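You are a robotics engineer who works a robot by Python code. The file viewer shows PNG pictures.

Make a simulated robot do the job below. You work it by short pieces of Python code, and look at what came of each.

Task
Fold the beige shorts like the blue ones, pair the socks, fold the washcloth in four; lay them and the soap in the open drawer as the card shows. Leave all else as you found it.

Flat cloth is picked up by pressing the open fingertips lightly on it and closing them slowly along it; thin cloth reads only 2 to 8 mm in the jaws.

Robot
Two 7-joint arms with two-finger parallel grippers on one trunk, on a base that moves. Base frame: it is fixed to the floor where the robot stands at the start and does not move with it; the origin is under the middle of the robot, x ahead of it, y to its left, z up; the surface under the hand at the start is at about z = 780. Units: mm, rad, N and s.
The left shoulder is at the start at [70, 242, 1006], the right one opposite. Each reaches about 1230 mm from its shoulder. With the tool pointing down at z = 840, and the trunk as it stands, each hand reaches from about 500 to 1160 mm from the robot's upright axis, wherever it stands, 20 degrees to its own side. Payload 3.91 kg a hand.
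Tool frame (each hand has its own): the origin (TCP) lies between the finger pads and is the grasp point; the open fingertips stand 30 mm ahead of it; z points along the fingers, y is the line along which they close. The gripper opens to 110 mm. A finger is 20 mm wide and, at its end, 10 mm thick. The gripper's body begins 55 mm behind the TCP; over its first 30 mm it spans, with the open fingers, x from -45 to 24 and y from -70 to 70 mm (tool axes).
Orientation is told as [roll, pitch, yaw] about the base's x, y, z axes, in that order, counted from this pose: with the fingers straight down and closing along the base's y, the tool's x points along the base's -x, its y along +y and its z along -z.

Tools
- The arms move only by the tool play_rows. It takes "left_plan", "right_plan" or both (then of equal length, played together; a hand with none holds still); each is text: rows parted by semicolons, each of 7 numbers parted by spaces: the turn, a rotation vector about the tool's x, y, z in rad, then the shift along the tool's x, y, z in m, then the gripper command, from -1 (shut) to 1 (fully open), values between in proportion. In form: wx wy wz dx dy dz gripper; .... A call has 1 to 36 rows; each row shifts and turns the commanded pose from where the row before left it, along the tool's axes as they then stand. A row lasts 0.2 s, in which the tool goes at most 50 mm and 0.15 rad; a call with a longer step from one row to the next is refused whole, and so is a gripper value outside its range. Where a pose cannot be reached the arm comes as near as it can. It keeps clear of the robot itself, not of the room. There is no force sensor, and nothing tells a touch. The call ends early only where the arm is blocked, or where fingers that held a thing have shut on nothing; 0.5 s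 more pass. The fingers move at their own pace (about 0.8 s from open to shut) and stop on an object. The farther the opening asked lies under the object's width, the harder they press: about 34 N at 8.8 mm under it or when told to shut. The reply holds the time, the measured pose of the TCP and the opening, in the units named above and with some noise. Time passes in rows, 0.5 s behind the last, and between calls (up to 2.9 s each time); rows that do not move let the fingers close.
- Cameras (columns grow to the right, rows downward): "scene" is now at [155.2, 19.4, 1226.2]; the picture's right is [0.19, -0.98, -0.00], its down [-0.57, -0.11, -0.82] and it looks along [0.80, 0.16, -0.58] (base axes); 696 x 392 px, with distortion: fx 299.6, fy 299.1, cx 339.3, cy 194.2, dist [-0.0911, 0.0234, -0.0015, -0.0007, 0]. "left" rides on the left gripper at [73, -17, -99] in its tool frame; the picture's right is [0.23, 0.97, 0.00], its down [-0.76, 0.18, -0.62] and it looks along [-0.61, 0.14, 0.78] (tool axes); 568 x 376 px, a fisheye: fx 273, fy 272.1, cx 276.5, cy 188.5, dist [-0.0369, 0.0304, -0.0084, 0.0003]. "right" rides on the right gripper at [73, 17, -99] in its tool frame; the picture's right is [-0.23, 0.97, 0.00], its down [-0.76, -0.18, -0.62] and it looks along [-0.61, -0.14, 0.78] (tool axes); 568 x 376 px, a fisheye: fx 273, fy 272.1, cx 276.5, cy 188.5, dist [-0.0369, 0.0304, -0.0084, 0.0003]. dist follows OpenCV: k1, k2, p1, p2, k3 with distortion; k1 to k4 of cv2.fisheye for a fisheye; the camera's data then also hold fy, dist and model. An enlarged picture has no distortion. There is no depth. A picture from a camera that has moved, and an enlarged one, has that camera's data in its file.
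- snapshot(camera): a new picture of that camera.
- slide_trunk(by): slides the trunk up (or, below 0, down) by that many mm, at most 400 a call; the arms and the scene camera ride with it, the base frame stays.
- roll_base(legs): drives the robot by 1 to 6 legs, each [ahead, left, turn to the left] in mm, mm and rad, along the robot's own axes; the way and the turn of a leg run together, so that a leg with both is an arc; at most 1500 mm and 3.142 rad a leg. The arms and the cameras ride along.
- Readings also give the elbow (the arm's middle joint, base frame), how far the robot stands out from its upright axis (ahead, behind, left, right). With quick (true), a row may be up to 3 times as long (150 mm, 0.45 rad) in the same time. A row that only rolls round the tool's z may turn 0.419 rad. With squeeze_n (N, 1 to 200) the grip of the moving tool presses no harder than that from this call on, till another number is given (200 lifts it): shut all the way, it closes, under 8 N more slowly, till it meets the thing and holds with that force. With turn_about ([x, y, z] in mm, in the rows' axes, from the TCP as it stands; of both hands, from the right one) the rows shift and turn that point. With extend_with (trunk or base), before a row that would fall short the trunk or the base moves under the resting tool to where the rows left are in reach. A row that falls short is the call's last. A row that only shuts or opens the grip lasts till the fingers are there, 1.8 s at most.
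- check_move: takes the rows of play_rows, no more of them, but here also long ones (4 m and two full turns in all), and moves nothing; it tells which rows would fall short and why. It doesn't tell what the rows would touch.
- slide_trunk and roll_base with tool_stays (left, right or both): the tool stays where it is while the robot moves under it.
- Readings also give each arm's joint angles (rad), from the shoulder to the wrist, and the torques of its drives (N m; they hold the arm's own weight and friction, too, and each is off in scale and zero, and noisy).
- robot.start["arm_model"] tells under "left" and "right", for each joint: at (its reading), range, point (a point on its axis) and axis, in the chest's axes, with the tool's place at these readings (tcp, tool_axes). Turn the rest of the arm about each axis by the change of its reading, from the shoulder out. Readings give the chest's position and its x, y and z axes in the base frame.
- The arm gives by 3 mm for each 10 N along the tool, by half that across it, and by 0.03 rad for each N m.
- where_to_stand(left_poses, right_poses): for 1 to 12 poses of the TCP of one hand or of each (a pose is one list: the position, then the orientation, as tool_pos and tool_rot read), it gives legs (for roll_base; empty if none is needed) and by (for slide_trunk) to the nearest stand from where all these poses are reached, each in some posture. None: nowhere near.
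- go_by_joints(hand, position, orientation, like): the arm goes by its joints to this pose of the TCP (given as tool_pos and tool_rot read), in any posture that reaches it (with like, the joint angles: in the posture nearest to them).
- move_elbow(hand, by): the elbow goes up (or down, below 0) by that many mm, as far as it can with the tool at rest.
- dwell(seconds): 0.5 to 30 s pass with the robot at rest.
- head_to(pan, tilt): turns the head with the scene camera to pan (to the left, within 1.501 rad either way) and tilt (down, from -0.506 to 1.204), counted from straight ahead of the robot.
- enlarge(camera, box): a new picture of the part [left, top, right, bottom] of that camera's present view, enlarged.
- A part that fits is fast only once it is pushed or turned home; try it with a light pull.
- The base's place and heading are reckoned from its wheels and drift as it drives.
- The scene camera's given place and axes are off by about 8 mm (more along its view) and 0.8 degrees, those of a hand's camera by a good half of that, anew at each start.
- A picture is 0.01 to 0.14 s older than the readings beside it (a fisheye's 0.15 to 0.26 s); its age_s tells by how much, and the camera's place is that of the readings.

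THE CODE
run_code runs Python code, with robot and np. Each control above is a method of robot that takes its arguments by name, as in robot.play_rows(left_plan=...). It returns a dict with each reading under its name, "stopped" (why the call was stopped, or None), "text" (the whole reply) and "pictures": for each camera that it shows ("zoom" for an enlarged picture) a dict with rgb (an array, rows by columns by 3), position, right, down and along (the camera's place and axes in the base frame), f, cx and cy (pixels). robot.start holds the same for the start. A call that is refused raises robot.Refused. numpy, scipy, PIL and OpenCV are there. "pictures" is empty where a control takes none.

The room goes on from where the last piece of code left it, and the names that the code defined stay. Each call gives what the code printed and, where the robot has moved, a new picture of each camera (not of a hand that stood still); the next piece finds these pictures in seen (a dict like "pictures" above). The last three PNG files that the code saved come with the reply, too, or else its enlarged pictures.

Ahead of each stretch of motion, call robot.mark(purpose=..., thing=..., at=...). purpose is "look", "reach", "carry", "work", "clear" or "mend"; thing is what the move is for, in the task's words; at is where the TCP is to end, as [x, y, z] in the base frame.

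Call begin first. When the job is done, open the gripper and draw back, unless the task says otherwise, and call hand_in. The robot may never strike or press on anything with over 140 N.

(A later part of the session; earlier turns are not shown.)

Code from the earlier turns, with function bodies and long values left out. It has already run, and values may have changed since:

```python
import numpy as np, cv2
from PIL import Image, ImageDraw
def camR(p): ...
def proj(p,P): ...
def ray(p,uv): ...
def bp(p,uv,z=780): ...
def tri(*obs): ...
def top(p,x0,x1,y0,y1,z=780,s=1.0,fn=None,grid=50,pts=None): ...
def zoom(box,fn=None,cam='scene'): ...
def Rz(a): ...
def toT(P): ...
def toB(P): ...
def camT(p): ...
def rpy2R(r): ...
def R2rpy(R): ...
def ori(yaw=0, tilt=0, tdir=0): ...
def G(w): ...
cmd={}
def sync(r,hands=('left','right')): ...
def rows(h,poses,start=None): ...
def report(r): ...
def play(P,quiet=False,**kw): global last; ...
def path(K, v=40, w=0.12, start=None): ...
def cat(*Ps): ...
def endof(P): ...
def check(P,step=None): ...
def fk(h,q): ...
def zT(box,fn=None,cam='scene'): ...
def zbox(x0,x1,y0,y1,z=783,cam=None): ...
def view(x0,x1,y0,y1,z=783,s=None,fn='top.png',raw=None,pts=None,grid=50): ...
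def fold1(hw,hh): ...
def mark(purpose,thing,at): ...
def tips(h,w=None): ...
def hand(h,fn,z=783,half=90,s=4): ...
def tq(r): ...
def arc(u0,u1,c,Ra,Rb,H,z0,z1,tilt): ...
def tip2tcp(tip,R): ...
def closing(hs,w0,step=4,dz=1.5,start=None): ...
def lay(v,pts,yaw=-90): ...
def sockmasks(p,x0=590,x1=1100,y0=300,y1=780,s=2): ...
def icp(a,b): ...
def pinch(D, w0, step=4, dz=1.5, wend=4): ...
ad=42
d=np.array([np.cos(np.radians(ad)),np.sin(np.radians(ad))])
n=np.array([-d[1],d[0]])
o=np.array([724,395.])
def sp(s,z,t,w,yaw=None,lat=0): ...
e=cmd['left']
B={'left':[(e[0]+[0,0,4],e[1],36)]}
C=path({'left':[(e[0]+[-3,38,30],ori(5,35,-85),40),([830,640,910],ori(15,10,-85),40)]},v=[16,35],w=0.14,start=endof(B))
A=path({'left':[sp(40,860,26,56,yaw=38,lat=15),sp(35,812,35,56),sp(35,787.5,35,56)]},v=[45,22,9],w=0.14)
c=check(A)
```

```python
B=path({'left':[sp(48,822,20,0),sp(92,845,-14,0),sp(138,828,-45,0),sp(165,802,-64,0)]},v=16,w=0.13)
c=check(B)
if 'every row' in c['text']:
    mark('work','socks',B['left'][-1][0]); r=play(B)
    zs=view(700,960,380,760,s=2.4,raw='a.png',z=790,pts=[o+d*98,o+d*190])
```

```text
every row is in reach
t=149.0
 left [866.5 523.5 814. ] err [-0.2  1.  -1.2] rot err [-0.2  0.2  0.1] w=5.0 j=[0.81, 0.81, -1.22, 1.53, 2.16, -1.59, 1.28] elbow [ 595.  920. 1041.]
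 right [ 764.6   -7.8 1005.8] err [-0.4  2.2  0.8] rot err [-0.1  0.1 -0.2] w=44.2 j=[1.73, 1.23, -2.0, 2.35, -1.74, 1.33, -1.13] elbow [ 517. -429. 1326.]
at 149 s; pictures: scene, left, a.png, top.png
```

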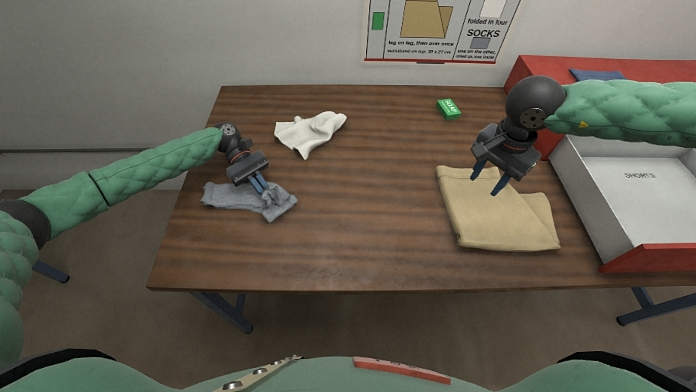

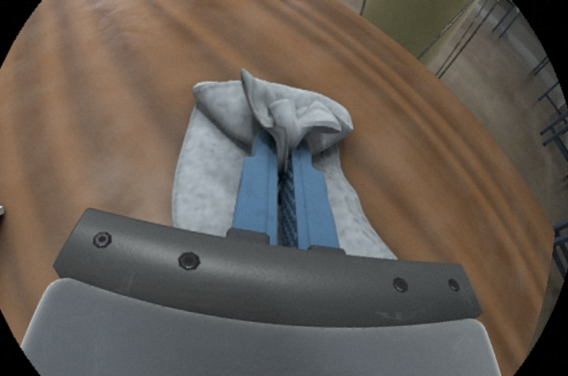

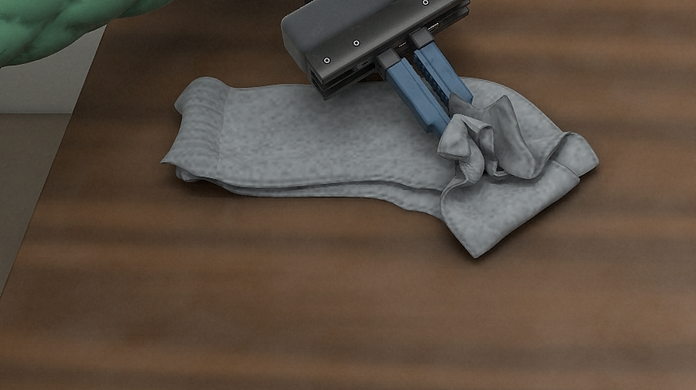

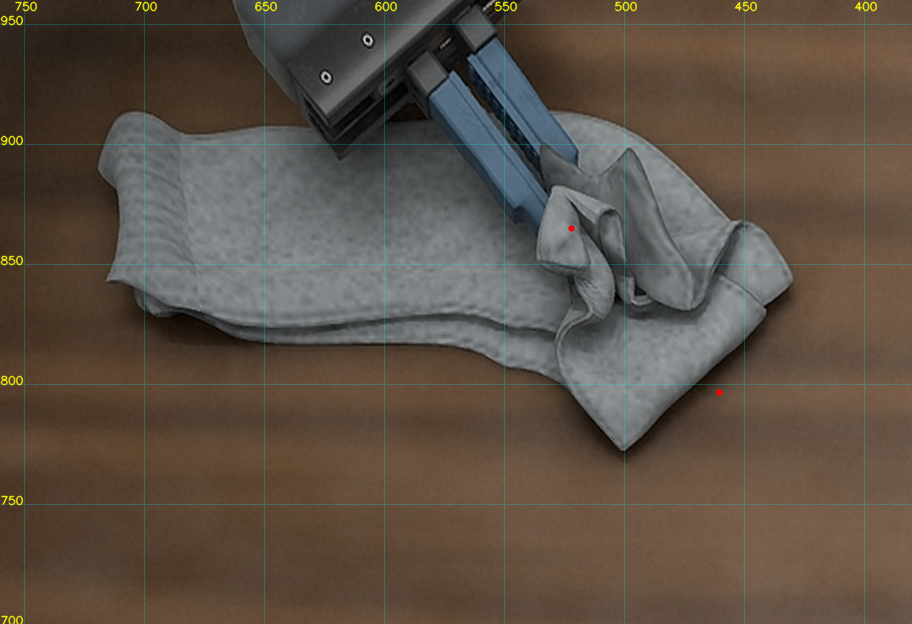

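```python
def tp(xy,z,yaw,t,td,w):
    R=ori(yaw,t,td); return (tip2tcp([xy[0],xy[1]-1.5,z],R),R,w)
d2=np.array([.707,.707]); F=np.array([806,467.])
gc=F+d2*12.5
A=path({'right':[tp(gc-d2*25,865,-46,6,45,39),tp(gc-d2*3,815,-45,6,45,39),tp(gc,781.5,-45,6,45,39)]},v=[45,22,9])
c=check(A)
if 'every row' in c['text']:
    mark('reach','socks',A['right'][-1][0]); r=play(A); tq(r)
    zb_=zT([140,30,420,240],'b.png','right')
```

```text
every row is in reach
t=153.6
 left [866.3 525.  811.9] err [-0.3  2.6 -3.3] rot err [ 0.1 -0.3  0.1] w=5.0 j=[0.81, 0.81, -1.24, 1.54, 2.16, -1.57, 1.28] elbow [ 597.  922. 1044.]
 right [812.4 475.7 818.2] err [-0.2  3.6  6.9] rot err [ 0.3 -0.5 -0.3] w=38.0 j=[1.39, 0.2, -1.96, 1.84, -1.99, 1.16, -0.58] elbow [ 826.   -7. 1195.]
{'left': [41.5, 18.5, 19.2, 10.8, 2.1, -0.7, -0.4], 'right': [27.2, -3.4, 11.3, 3.5, 0.5, -0.0, 0.2]}
at 154 s; pictures: scene, right, b.png
```

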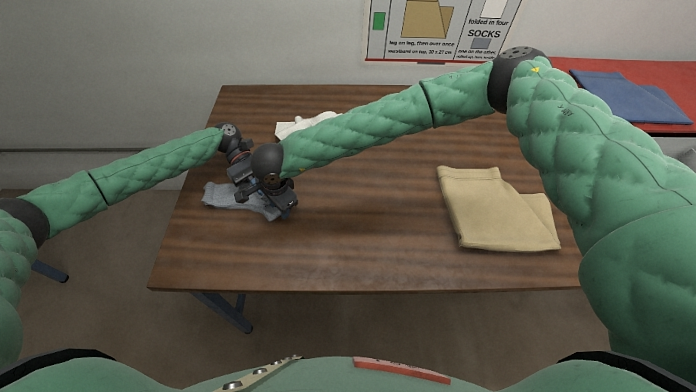

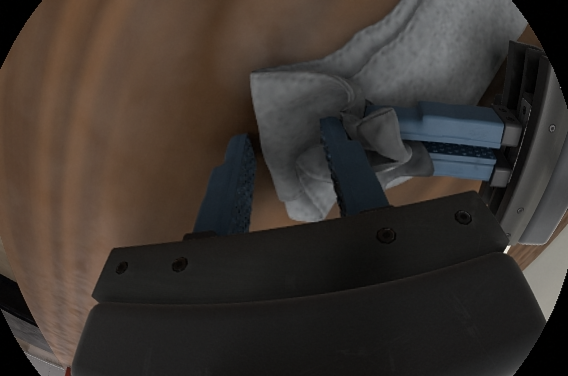

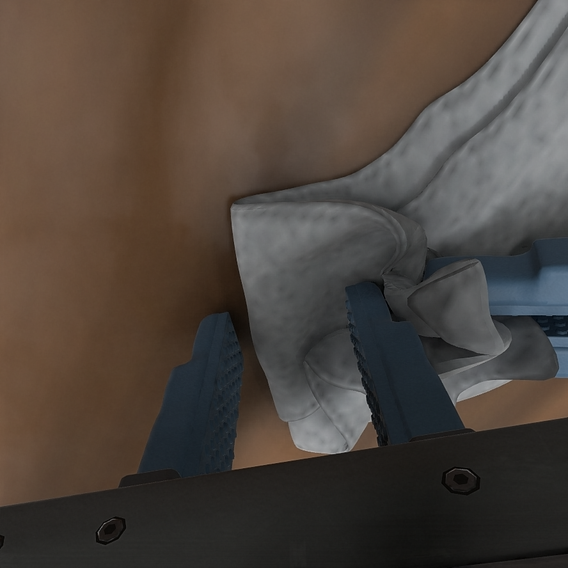

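```python
e=cmd['left']; B={'left':[(e[0]+[0,0,2],e[1],40)]}
C=path({'left':[sp(200,830,-58,40),([900,760,980],ori(10,10,-110),44)]},v=[20,42],w=0.14,start=endof(B))
c=check(cat(B,C))
if 'every row' in c['text']:
    mark('clear','socks',C['left'][-1][0]); r=play(cat(B,C)); tq(r)
    zb_=zT([140,30,420,240],'a.png','right')
    mark('work','socks',cmd['right'][0]+[12,12,0])
    r=play(pinch({'right':d2},39,step=3.5,dz=2,wend=9))
    zb_=zT([140,30,420,240],'b.png','right')
```

```text
every row is in reach
t=156.9
 left [900.2 762.6 978.3] err [ 0.2  2.6 -1.7] rot err [ 0.2  0.3 -0.1] w=43.0 j=[1.0, 1.24, -1.15, 1.91, 1.52, -1.47, 0.79] elbow [ 480. 1054. 1209.]
 right [812.6 475.7 816.9] err [-0.   3.6  5.6] rot err [ 0.2 -0.4 -0.3] w=38.0 j=[1.38, 0.21, -1.96, 1.84, -1.99, 1.15, -0.58] elbow [ 826.   -7. 1195.]
{'left': [29.7, 24.6, 19.6, 4.6, 0.1, -0.0, -0.3], 'right': [28.5, -5.2, 13.0, 4.2, 0.7, -0.1, 0.1]}
t=158.8
 left [899.5 761.6 978.3] err [-0.5  1.6 -1.7] rot err [ 0.2  0.3 -0.1] w=43.0 j=[1.0, 1.24, -1.15, 1.91, 1.52, -1.47, 0.8] elbow [ 480. 1054. 1209.]
 right [823.5 486.1 818.3] err [0.3 3.3 5. ] rot err [-0.4 -0.2 -0. ] w=7.0 j=[1.39, 0.18, -1.95, 1.8, -1.96, 1.16, -0.61] elbow [ 827.    4. 1196.]
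at 159 s; pictures: scene, right, left, a.png, b.png
```

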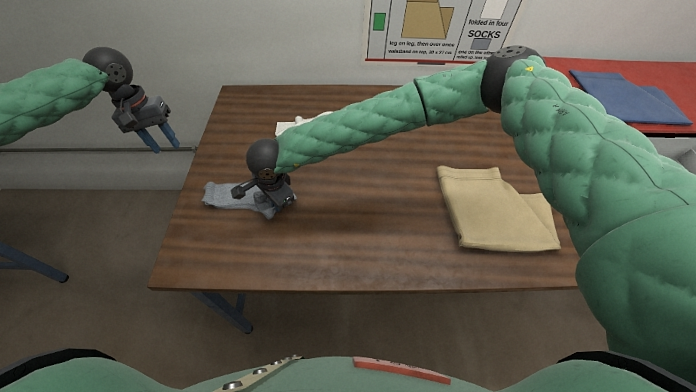

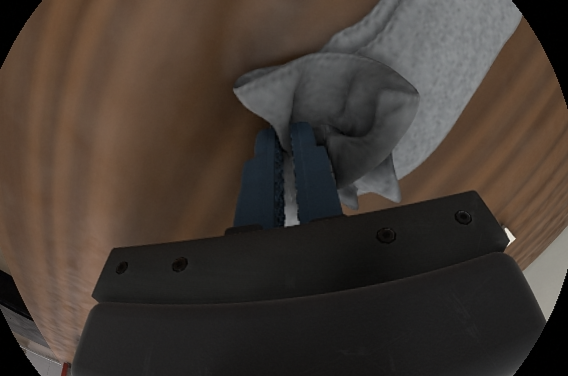

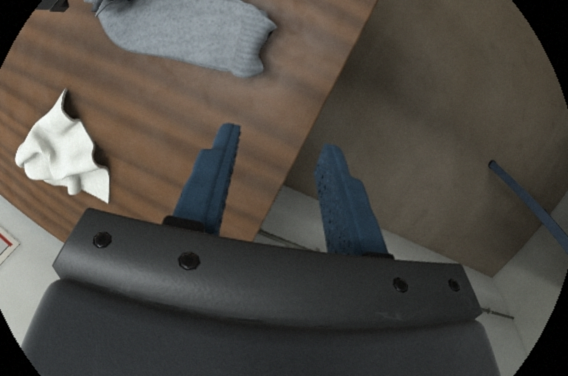

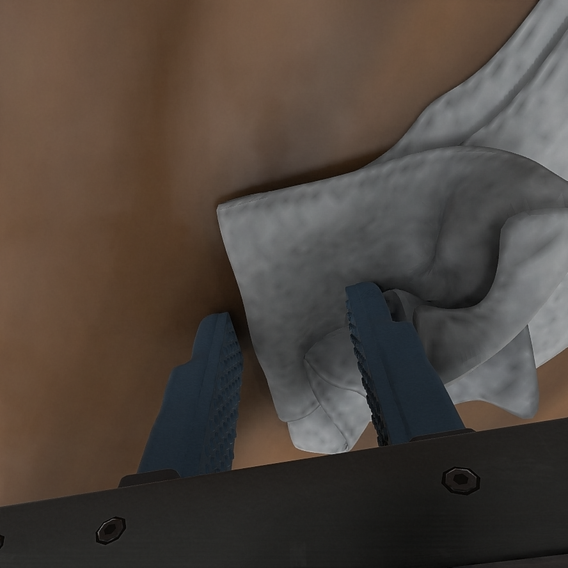

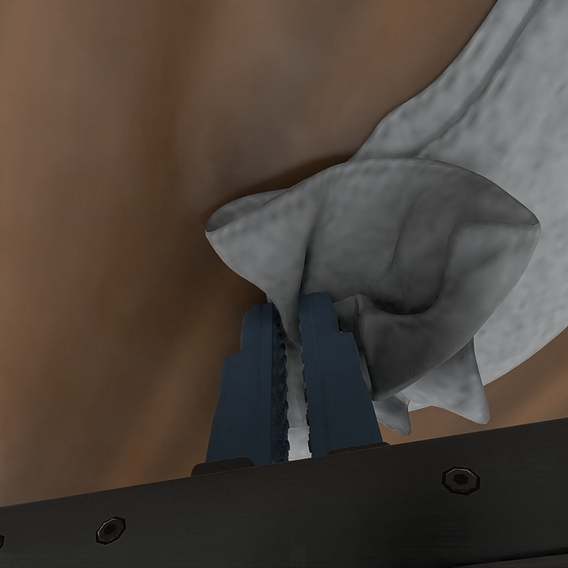

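```python
B=path({'right':[tp([833,494],825,-40,8,-135,0),tp([855,518],852,-25,25,-118,0),tp([865,550],842,-10,38,-100,0),tp([866,578],812,-2,44,-92,0)]},v=14,w=0.12)
c=check(B)
if 'every row' in c['text']:
    mark('work','socks',B['right'][-1][0]); r=play(B)
    zs=view(720,980,420,760,s=2.6,raw='a.png',z=790)
    zb_=zT([140,0,440,240],'b.png','right')
```

```text
right hand would fall short: row 10, 11, 12, 13, 14 (row 10: the arm would meet the other arm; short by 4.0 mm and 0.035 rad; the last pose is in reach with the trunk moved by 100.0 mm; with extend_with the robot looks for a place from which the rows are in reach)
at 159 s; pictures: scene
```

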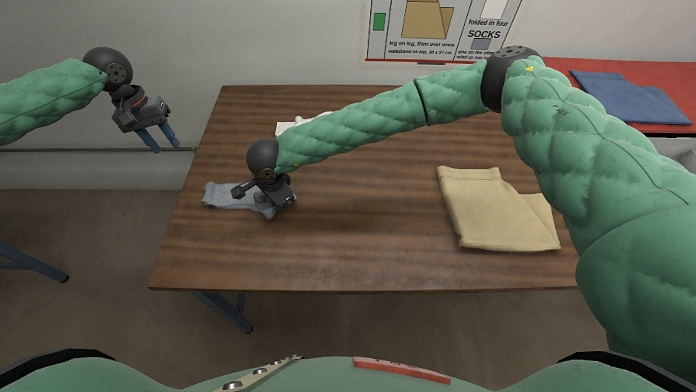

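```python
Lp=[([905,800,995],None,44),([910,850,1010],None,44),([912,872,1016],None,44),([912,875,1017],None,44)]
B=path({'right':[tp([833,494],825,-40,8,-135,0),tp([855,518],852,-25,25,-118,0),tp([865,550],842,-10,38,-100,0),tp([866,578],812,-2,44,-92,0)],'left':Lp},v=16,w=0.12)
c=check(B)
if 'every row' in c['text']:
    mark('work','socks',B['right'][-1][0]); r=play(B)
    zs=view(720,980,420,760,s=2.6,raw='a.png',z=790)
    zb_=zT([140,0,440,240],'b.png','right')
```

```text
every row is in reach
t=163.1
 left [ 912.  877. 1015.] err [ 0.  2. -2.] rot err [ 0.1  0.4 -0.1] w=43.0 j=[1.04, 1.33, -1.12, 1.78, 1.6, -1.51, 0.59] elbow [ 444. 1071. 1240.]
 right [867.3 598.5 833. ] err [ 0.6  1.2 -0.6] rot err [-0.3 -0.2 -0.1] w=6.0 j=[1.41, -0.36, -2.1, 1.1, -1.53, 1.84, -1.61] elbow [ 787.  287. 1211.]
at 163 s; pictures: scene, right, left, a.png, top.png, b.png
```

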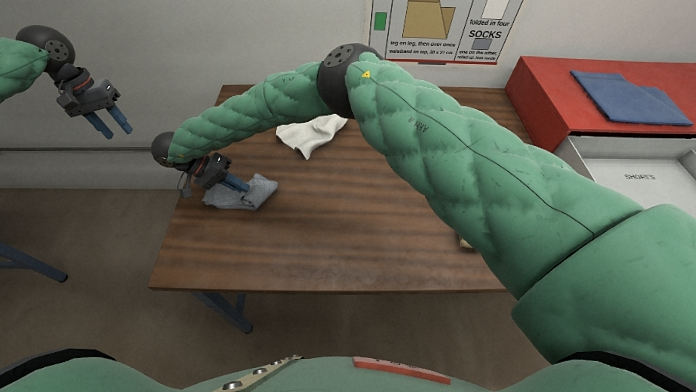

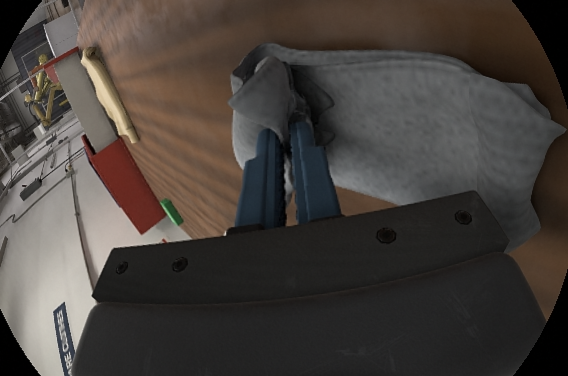

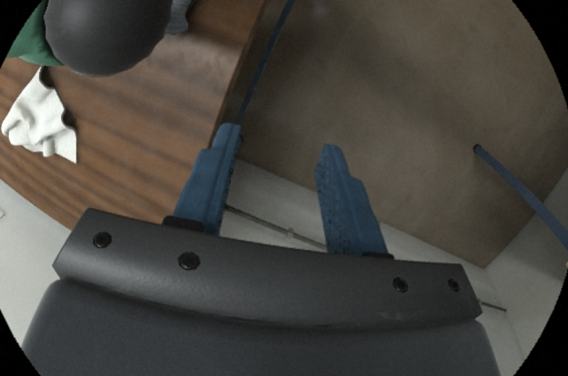

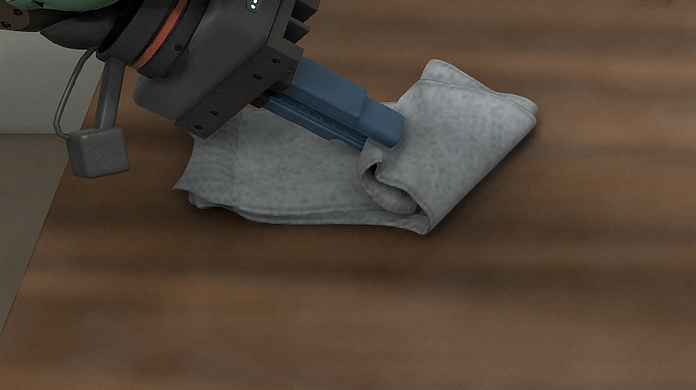

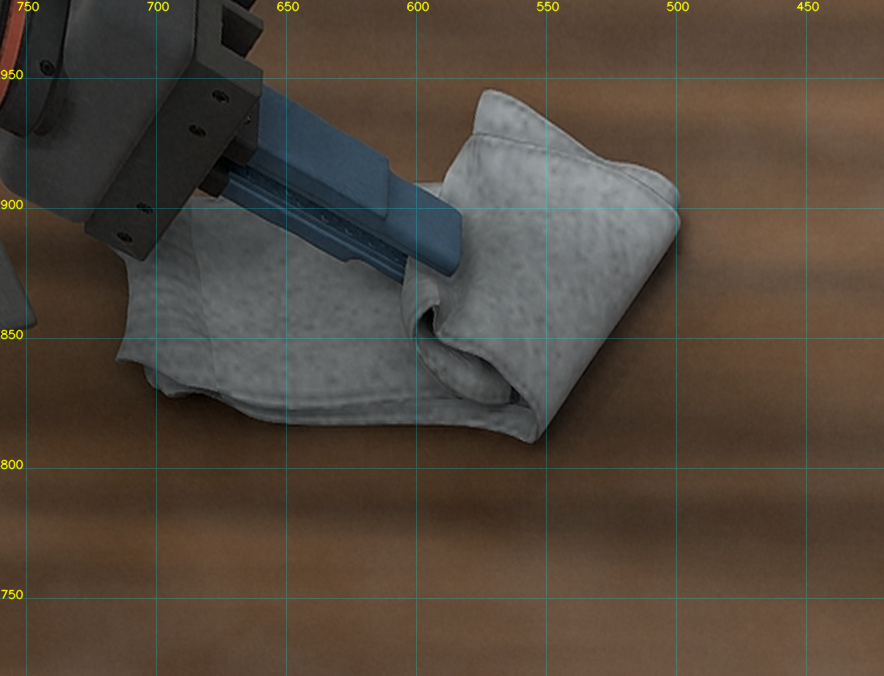

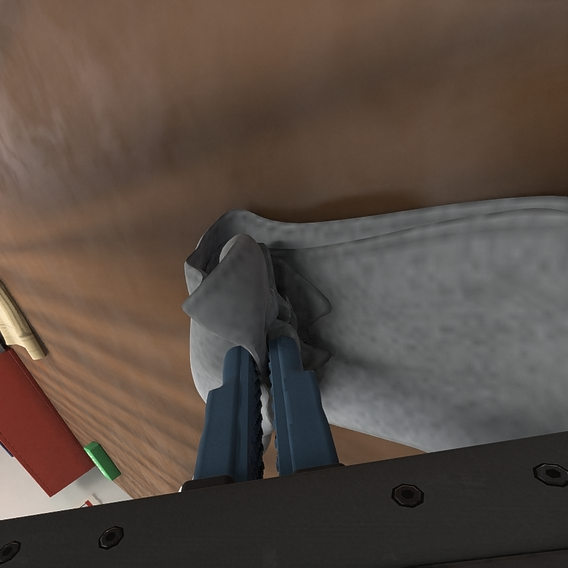

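```python
B=path({'right':[tp([866,586],806,-2,46,-92,0)]},v=8)
e=B['right'][-1]; B['right']+=[(e[0]+[0,0,3],e[1],26)]
C=path({'right':[tp([866,612],830,-2,44,-92,30),tp([860,590],920,-10,20,-92,40),([820,330,1010],ori(-30),44),([800,150,1010],ori(-40),44)],
        'left':[(None,None,44),(None,None,44),([900,830,1010],None,44),([880,740,980],ori(-10,5,-110),50)]},v=[18,35,45,45],w=0.14,start={'right':B['right'][-1],'left':cmd['left']})
B['left']=[cmd['left']]*len(B['right'])
c=check(cat(B,C))
if 'every row' in c['text']:
    r=play({'right':B['right']},quiet=True); mark('clear','socks',C['right'][-1][0]); r=play(C)
    zs=view(760,980,460,760,s=3,raw='a.png',z=795)
    zb_=zT([0,0,300,200],'b.png','left')
```

```text
every row is in reach
t=168.5
 left [879.2 741.3 978.2] err [-0.8  1.3 -1.8] rot err [-0.  -0.1 -0. ] w=50.0 j=[1.01, 1.25, -1.19, 2.0, 1.43, -1.47, 0.54] elbow [ 478. 1057. 1213.]
 right [ 799.4  151.7 1010.7] err [-0.6  1.7  0.7] rot err [ 0.  -0.2  0.1] w=43.0 j=[1.48, 0.9, -1.7, 2.27, -1.75, 1.45, -1.05] elbow [ 666. -330. 1271.]
at 168 s; pictures: scene, right, left, a.png, top.png, b.png
```

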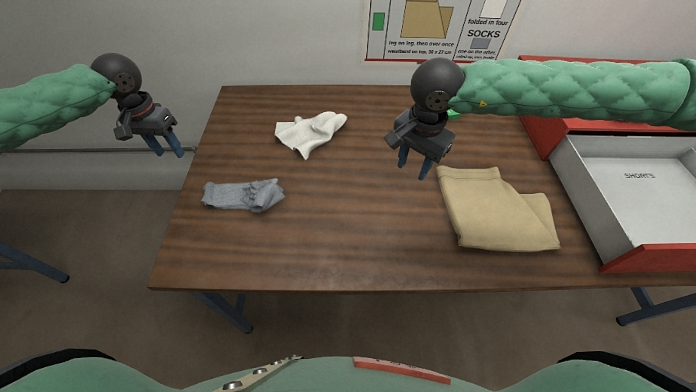

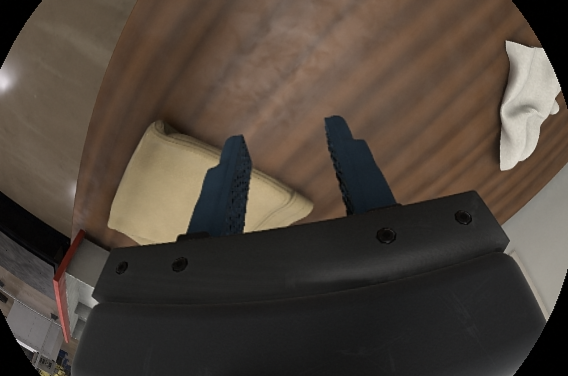

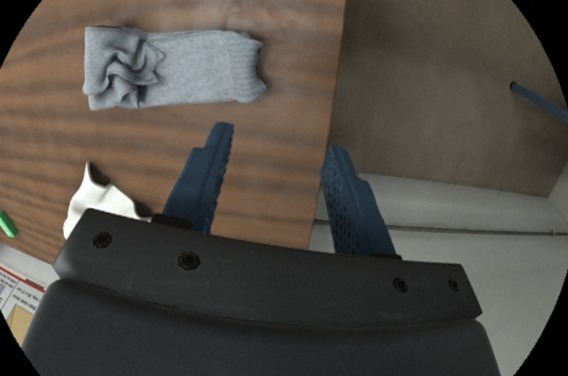

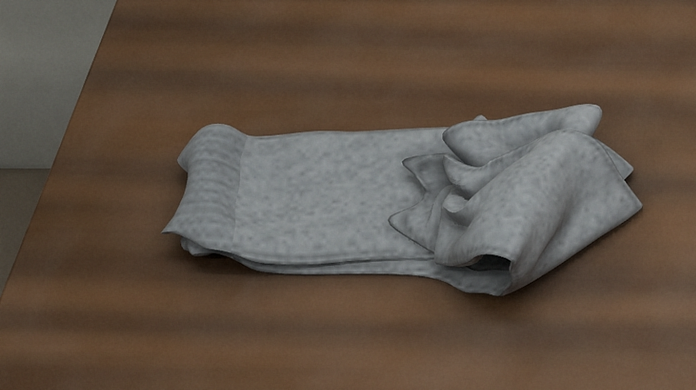

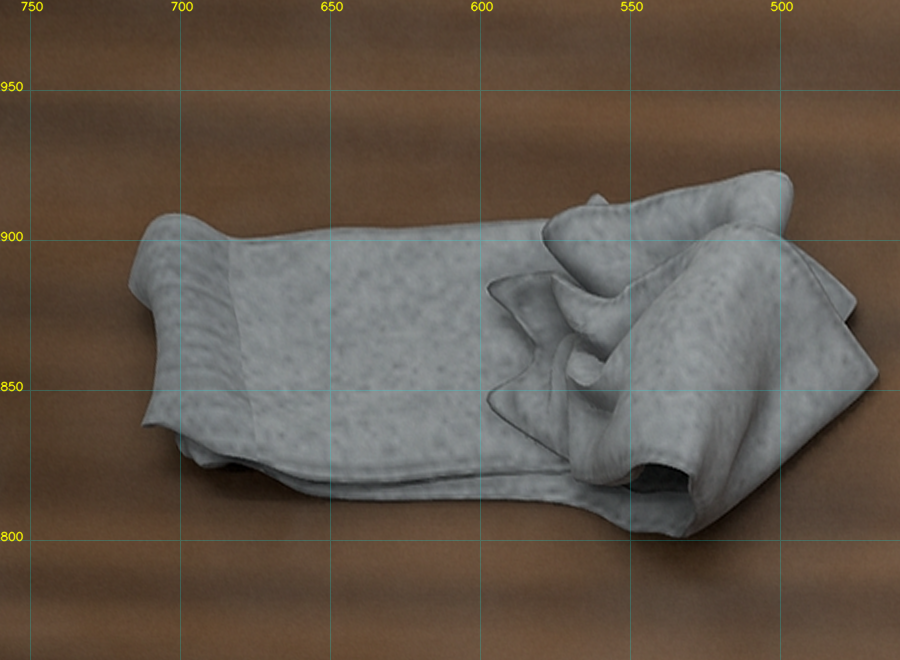

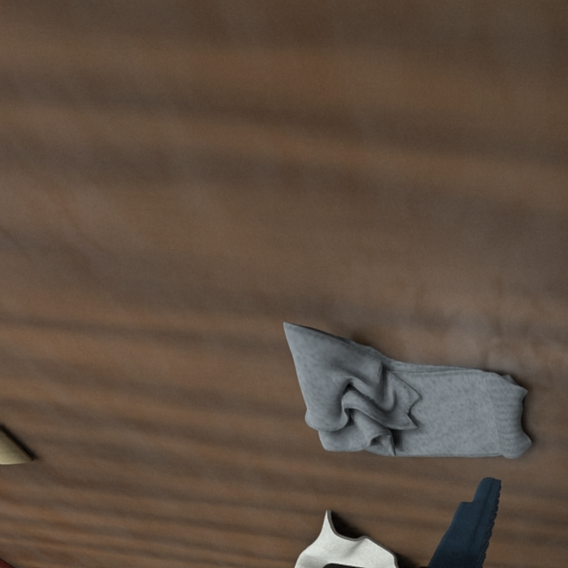

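```python
za_=zT([232,168,292,220],'a.png'); zb_=zT([72,15,182,125],'b.png','left')
```

```text
at 168 s; pictures: a.png, b.png
```

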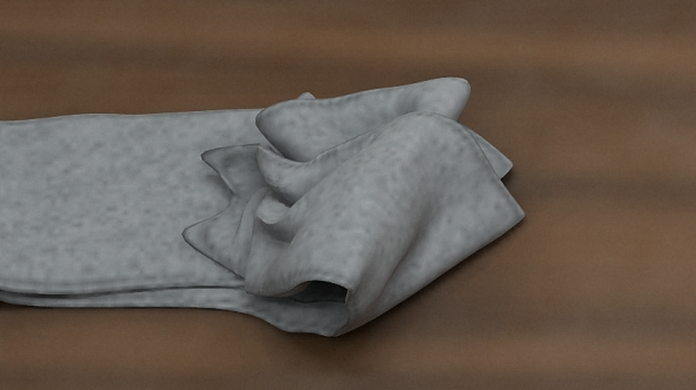

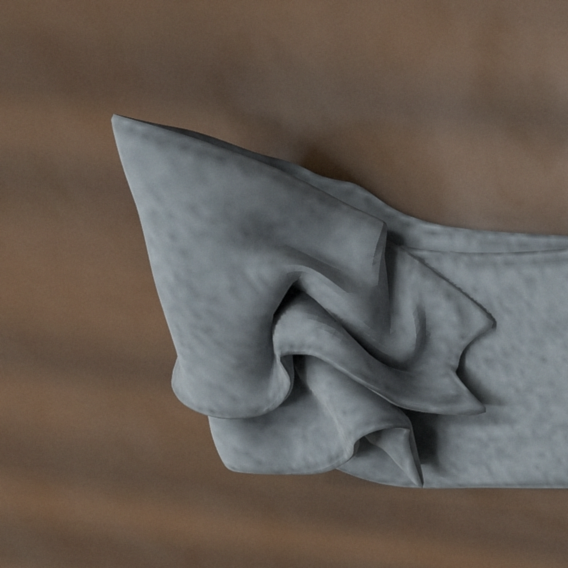

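```python
a=top(za_,770,950,440,640,z=785,s=3.4,grid=20); b=top(zb_,770,950,440,640,z=785,s=3.4,grid=20)
Image.fromarray(np.hstack([a,b])).save('h.png')
for nm,a,b in [('point',[524,216],[113,117]),('toe1',[183,233],[495,323]),('toe2',[202,155],[485,411]),('arch',[348,288],[387,225]),('far corner',[513,166],[225,468])]:
    print(nm,tri((za_,a),(zb_,b)))
print(zb_['position'],za_['position'])
```

```text
point (array([818.6, 474.7, 808.3]), [array([-35.1,  60.5]), array([-32.7,  72.7])])
toe1 (array([850.8, 599.3, 789.8]), [array([ 0.8, -1.2]), array([ 0.7, -1.5])])
toe2 (array([879.5, 594.3, 801.8]), [array([ 0.7, -1.3]), array([ 0.6, -1.5])])
arch (array([832.3, 543.7, 763.8]), [array([-13.2,  20.8]), array([-10.7,  22.7])])
far corner (array([901.1, 474.1, 789. ]), [array([  9.1, -36.1]), array([  9.3, -34.1])])
[ 806.7  745.2 1079.7] [ 370.6  312.3 1498.1]
at 168 s; pictures: h.png
```

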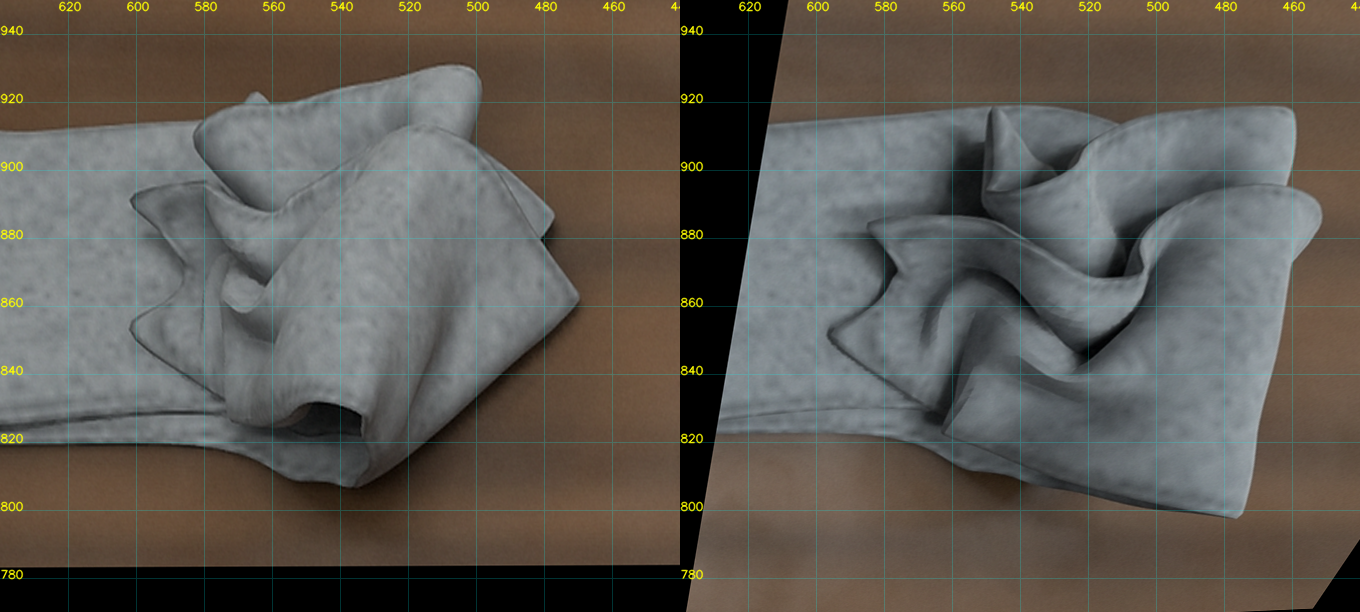

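```python
d3=np.array([np.cos(np.radians(74)),np.sin(np.radians(74))]); gc=np.array([865,538.])
A=path({'left':[tp(gc+[3,25],875,-15,0,0,110),tp(gc,838,-16,0,0,110),tp(gc,792.5,-16,0,0,110)]},v=[42,22,12])
c=check(A)
if 'every row' in c['text']:
    mark('reach','socks',A['left'][-1][0]); r=play(A); tq(r)
    zb_=zT([120,20,440,240],'b.png','left')
```

```text
every row is in reach
t=171.3
 left [864.1 537.5 821. ] err [-0.9  1.  -1.5] rot err [ 0.  0. -0.] w=110.0 j=[0.91, 0.9, -1.35, 2.0, 1.07, -1.46, 0.79] elbow [ 591.  956. 1091.]
 right [ 799.9  151.  1010.3] err [-0.1  1.   0.3] rot err [-0.1 -0.1  0.1] w=43.0 j=[1.48, 0.9, -1.7, 2.27, -1.75, 1.45, -1.05] elbow [ 666. -330. 1270.]
{'left': [35.4, 18.4, 16.8, 8.5, 0.0, 0.0, -0.3], 'right': [27.0, -2.3, 18.0, 5.9, 0.4, 0.2, 0.3]}
at 171 s; pictures: scene, left, b.png
```

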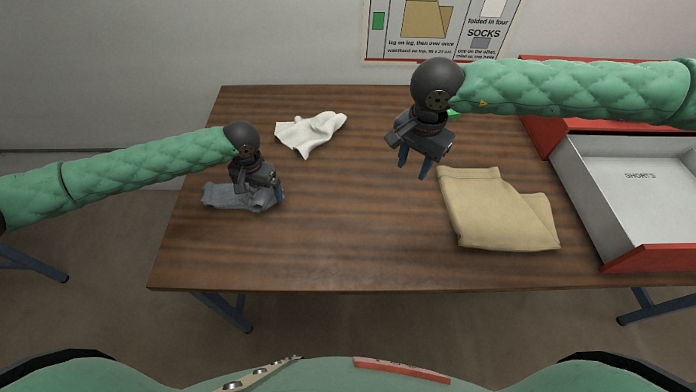

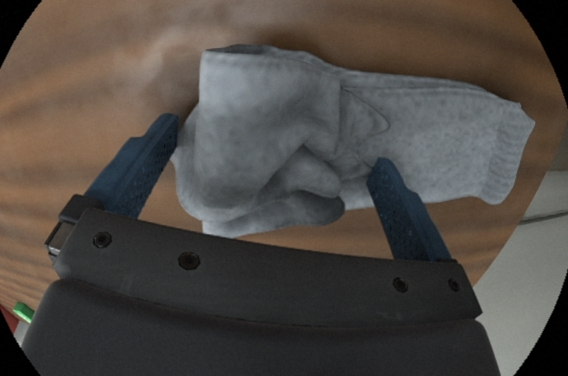

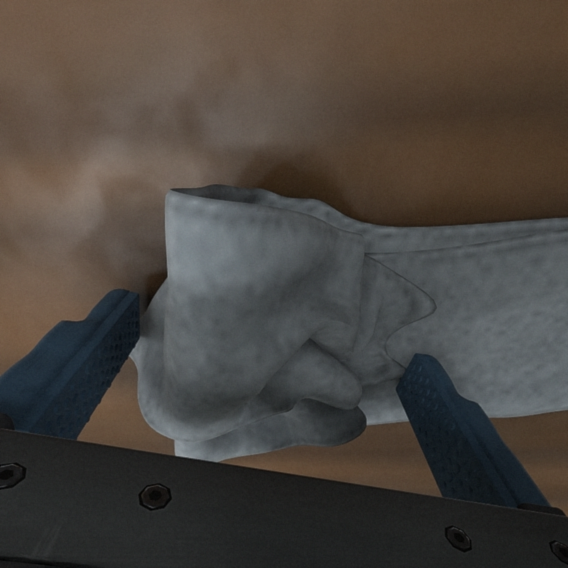

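```python
def closeto(h,w0,w1,dirv,step=7,dz=0,frac=1.0):
    n_=int(np.ceil((w0-w1)/step)); ws=np.linspace(w0,w1,n_+1)[1:]; p,R,_=cmd[h]
    return {h:[(p+np.r_[dirv,0][:3]*frac*(w0-w)/2+[0,0,dz*(i+1)/n_],R,w) for i,w in enumerate(ws)]}
mark('work','socks',cmd['left'][0]-np.r_[d3,0]*50)
r=play(closeto('left',110,58,-d3,dz=-0.5))
zb_=zT([120,20,440,240],'b.png','left'); za_=zT([222,158,302,222],'a.png')
```

```text
t=174.1
 left [857.7 513.2 820.3] err [-0.1  1.7 -1.7] rot err [-0.   0.3 -0. ] w=57.2 j=[0.91, 0.87, -1.35, 2.0, 1.06, -1.48, 0.83] elbow [ 602.  942. 1081.]
 right [ 799.9  150.8 1010.3] err [-0.1  0.8  0.3] rot err [-0.1 -0.1  0.1] w=43.0 j=[1.48, 0.9, -1.7, 2.27, -1.75, 1.45, -1.05] elbow [ 666. -330. 1270.]
at 174 s; pictures: scene, left, b.png, a.png
```

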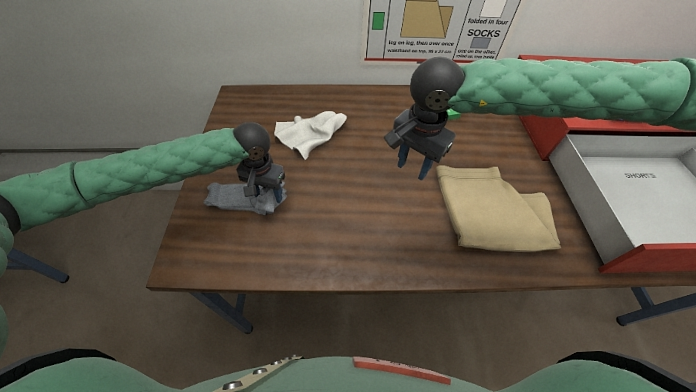

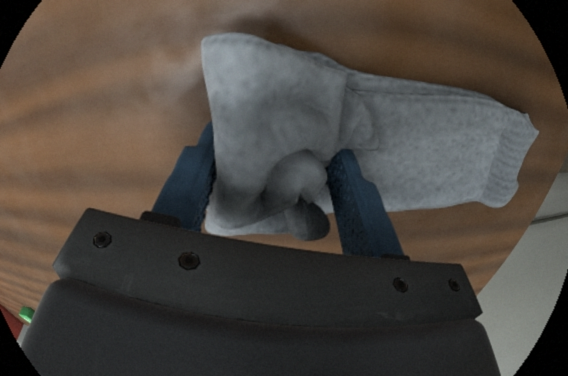

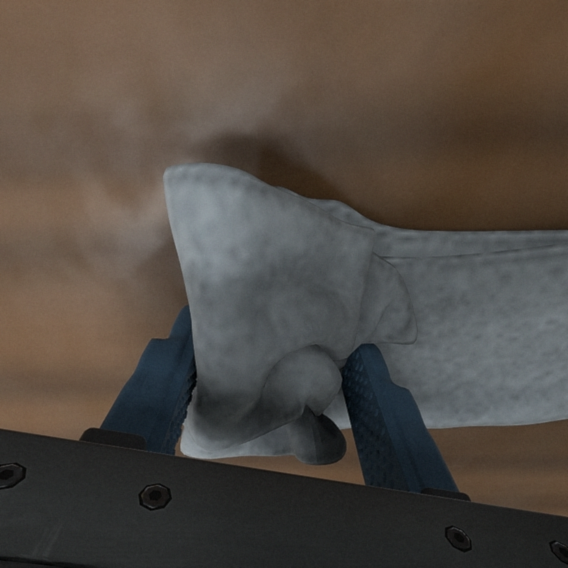

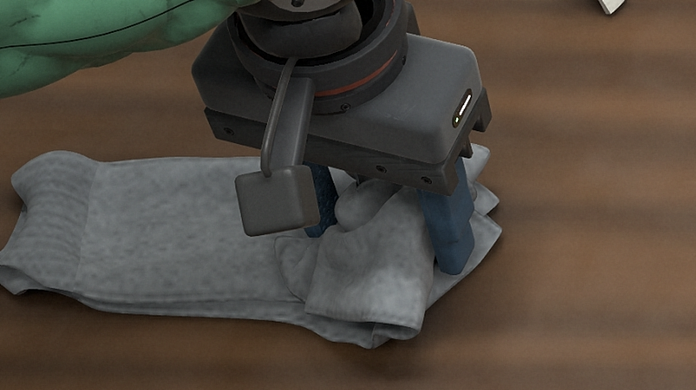

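```python
P=closeto('left',58,16,-d3,dz=1,frac=0.8); e=P['left'][-1]; P['left']+=[(e[0],e[1],0)]
r=play(P)
zb_=zT([120,20,440,240],'b.png','left'); za_=zT([222,158,302,222],'a.png')
```

```text
t=176.6
 left [852.8 497.1 821.2] err [-0.4  1.8 -1.8] rot err [-0.   0.3 -0.2] w=12.0 j=[0.91, 0.84, -1.36, 2.01, 1.05, -1.48, 0.86] elbow [ 608.  934. 1078.]
 right [ 799.9  150.7 1010.3] err [-0.1  0.7  0.3] rot err [-0.1 -0.1  0.1] w=43.0 j=[1.48, 0.9, -1.7, 2.27, -1.75, 1.45, -1.05] elbow [ 666. -330. 1271.]
at 177 s; pictures: scene, left, b.png, a.png
```

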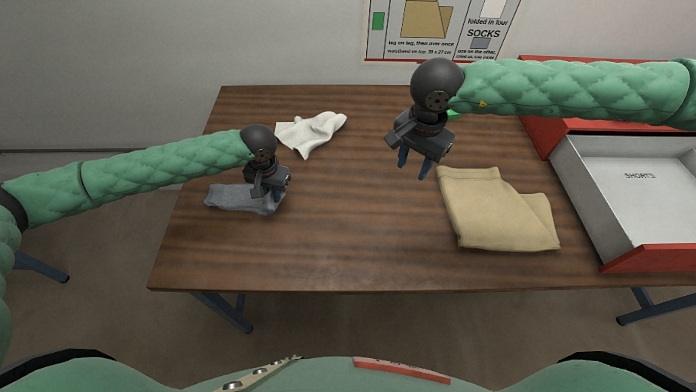

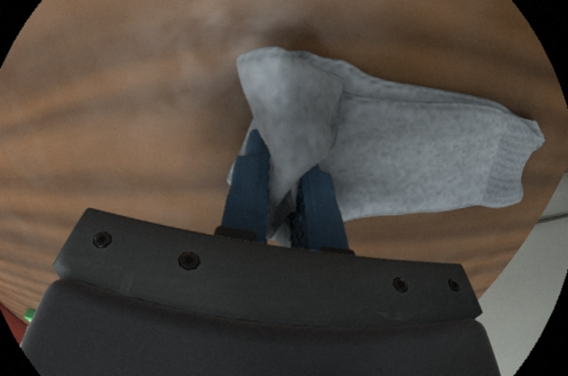

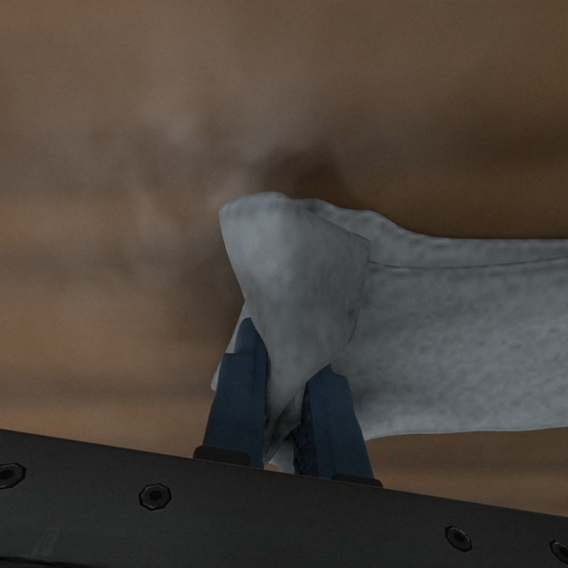

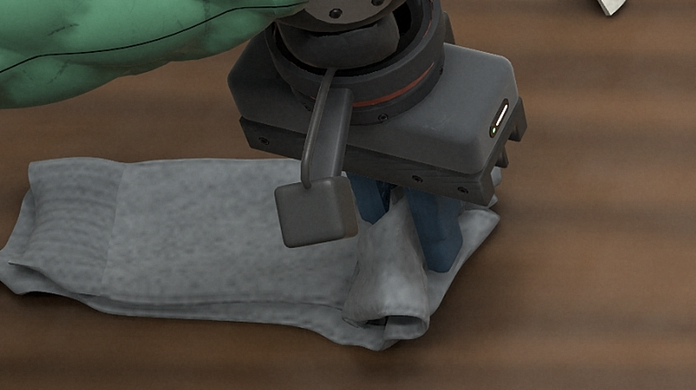

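```python
B=path({'left':[tp([852,492],816,-16,18,-106,0),tp([855,503],824,-13,42,-103,0),tp([860,528],804,-9,56,-99,0)]},v=12,w=0.11)
c=check(B)
if 'every row' in c['text']:
    mark('work','socks',B['left'][-1][0]); r=play(B)
    zb_=zT([120,0,440,240],'b.png','left'); za_=zT([212,158,302,222],'a.png')
```

```text
every row is in reach
t=180.1
 left [863.5 552.8 819.4] err [-0.4  1.7 -1.4] rot err [ 0.  -0.1 -0.1] w=11.0 j=[0.58, 1.0, -1.02, 1.79, 2.02, -1.0, 0.12] elbow [ 488.  993. 1054.]
 right [ 799.9  151.7 1010.4] err [-0.1  1.7  0.4] rot err [-0.1 -0.1  0.1] w=43.0 j=[1.48, 0.9, -1.7, 2.27, -1.75, 1.45, -1.05] elbow [ 667. -331. 1270.]
at 180 s; pictures: scene, left, b.png, a.png
```

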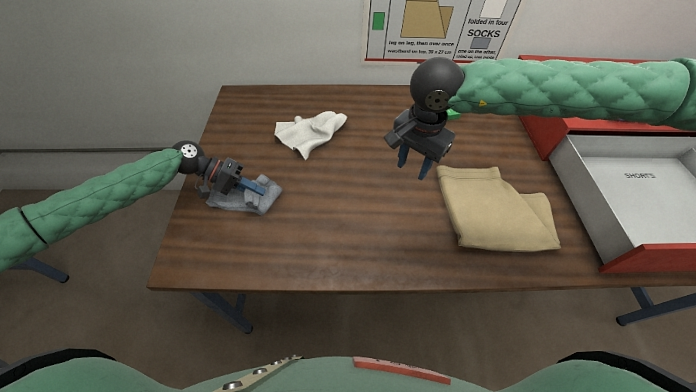

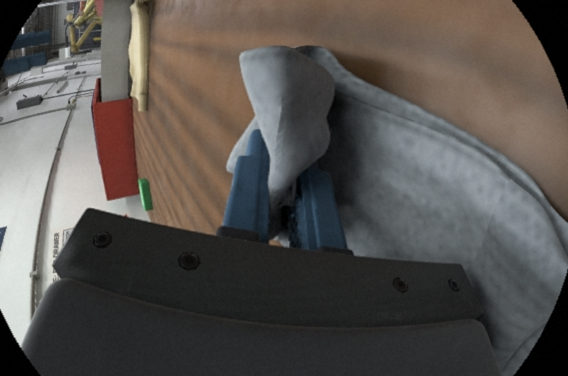

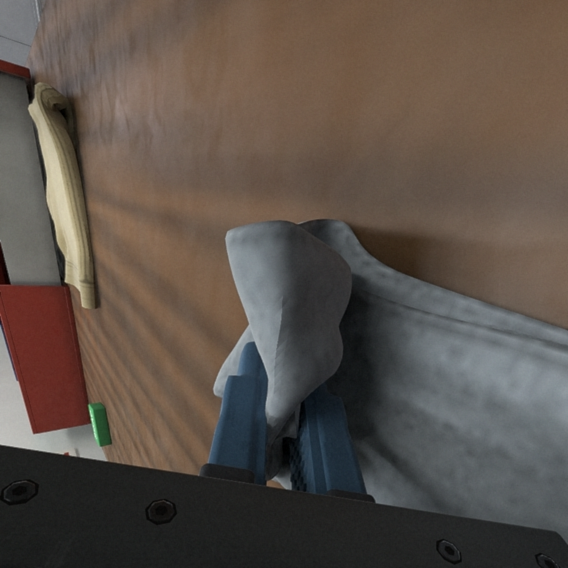

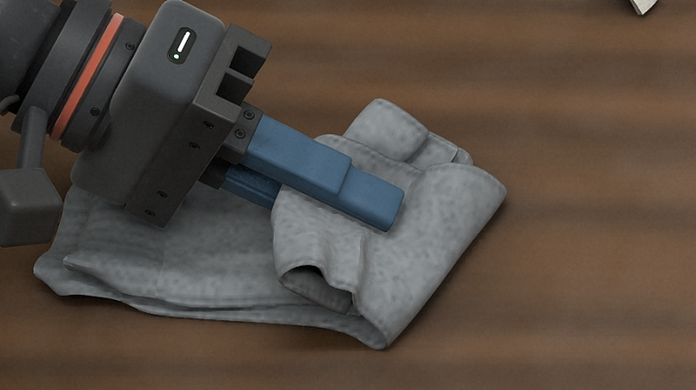

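```python
B=path({'left':[tp([862,543],803,-8,56,-98,0)]},v=8)
def slide_out(h,start,w0,w1,fwd,n_=7):
    p,R,_=start; y=R[:,1]*(1 if R[2,1]>0 else -1); f=-np.r_[R[:2,2],0]; f/=np.linalg.norm(f)
    out=[]
    for i in range(1,n_+1):
        s=i/n_; w=w0+(w1-w0)*s; s2=max(0,(i-1.0)/(n_-1))
        out.append((p+np.array([0,0,y[2]*(w1-w0)/2*min(1,s)])+f*fwd*s2,R,w))
    return out
B['left']+=slide_out('left',B['left'][-1],12,76,50)
C=path({'left':[tp([865,610],870,-6,40,-98,90),tp([862,600],905,-5,15,-98,105)]},v=[20,25],w=0.14,start=endof(B))
c=check(cat(B,C))
if 'every row' in c['text']:
    r=play(B,quiet=True); mark('clear','socks',C['left'][-1][0]); r=play(C)
    zb_=zT([120,0,440,240],'b.png','left'); za_=zT([202,158,302,228],'a.png')
```

```text
every row is in reach
t=184.7
 left [863.  608.1 932.7] err [-0.1  1.9 -1.3] rot err [ 0.2 -0.2  0.1] w=105.5 j=[0.89, 1.1, -1.13, 2.06, 1.41, -1.37, 0.78] elbow [ 520. 1022. 1147.]
 right [ 799.7  151.8 1010.6] err [-0.3  1.8  0.6] rot err [-0.1 -0.1  0.1] w=43.0 j=[1.48, 0.9, -1.7, 2.27, -1.75, 1.45, -1.05] elbow [ 666. -330. 1270.]
at 185 s; pictures: scene, left, b.png, a.png
```

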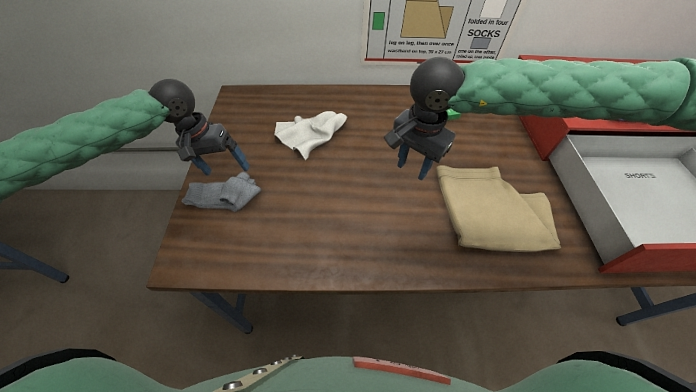

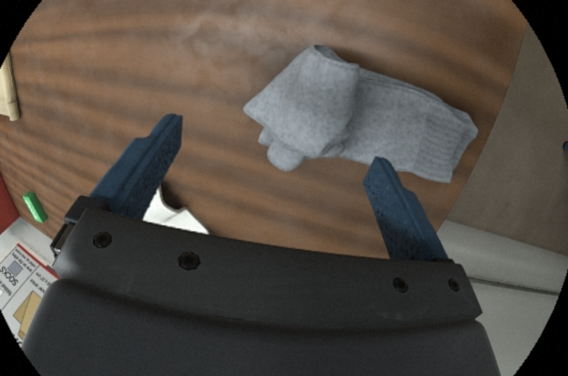

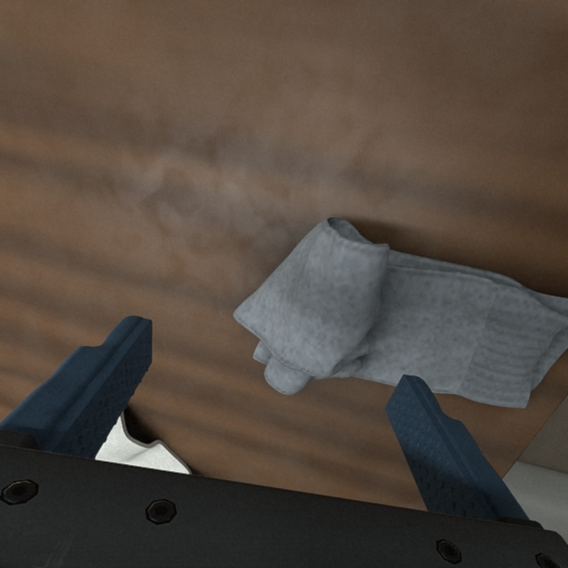

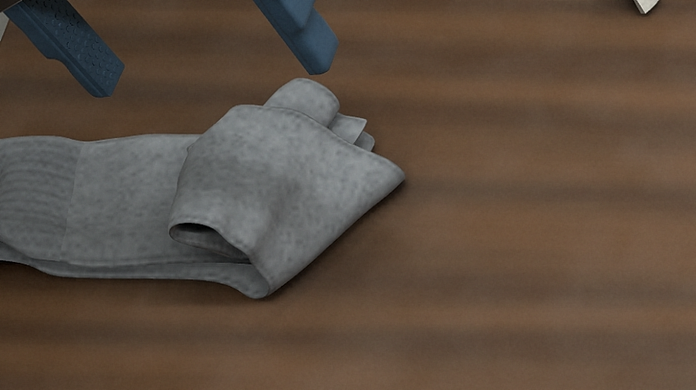

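```python
za_=view(770,990,500,820,s=2.6,raw='a.png',z=785,fn=None)
zb_=zT([230,30,490,200],'b.png','left')
a=top(za_,780,980,500,820,z=785,s=2.4,grid=20); b=top(zb_,780,980,500,820,z=785,s=2.4,grid=20)
Image.fromarray(np.hstack([a,b])).save('h.png'); print(zb_['position'])
```

```text
[ 791.3  622.9 1033.9]
at 185 s; pictures: a.png, b.png, h.png
```

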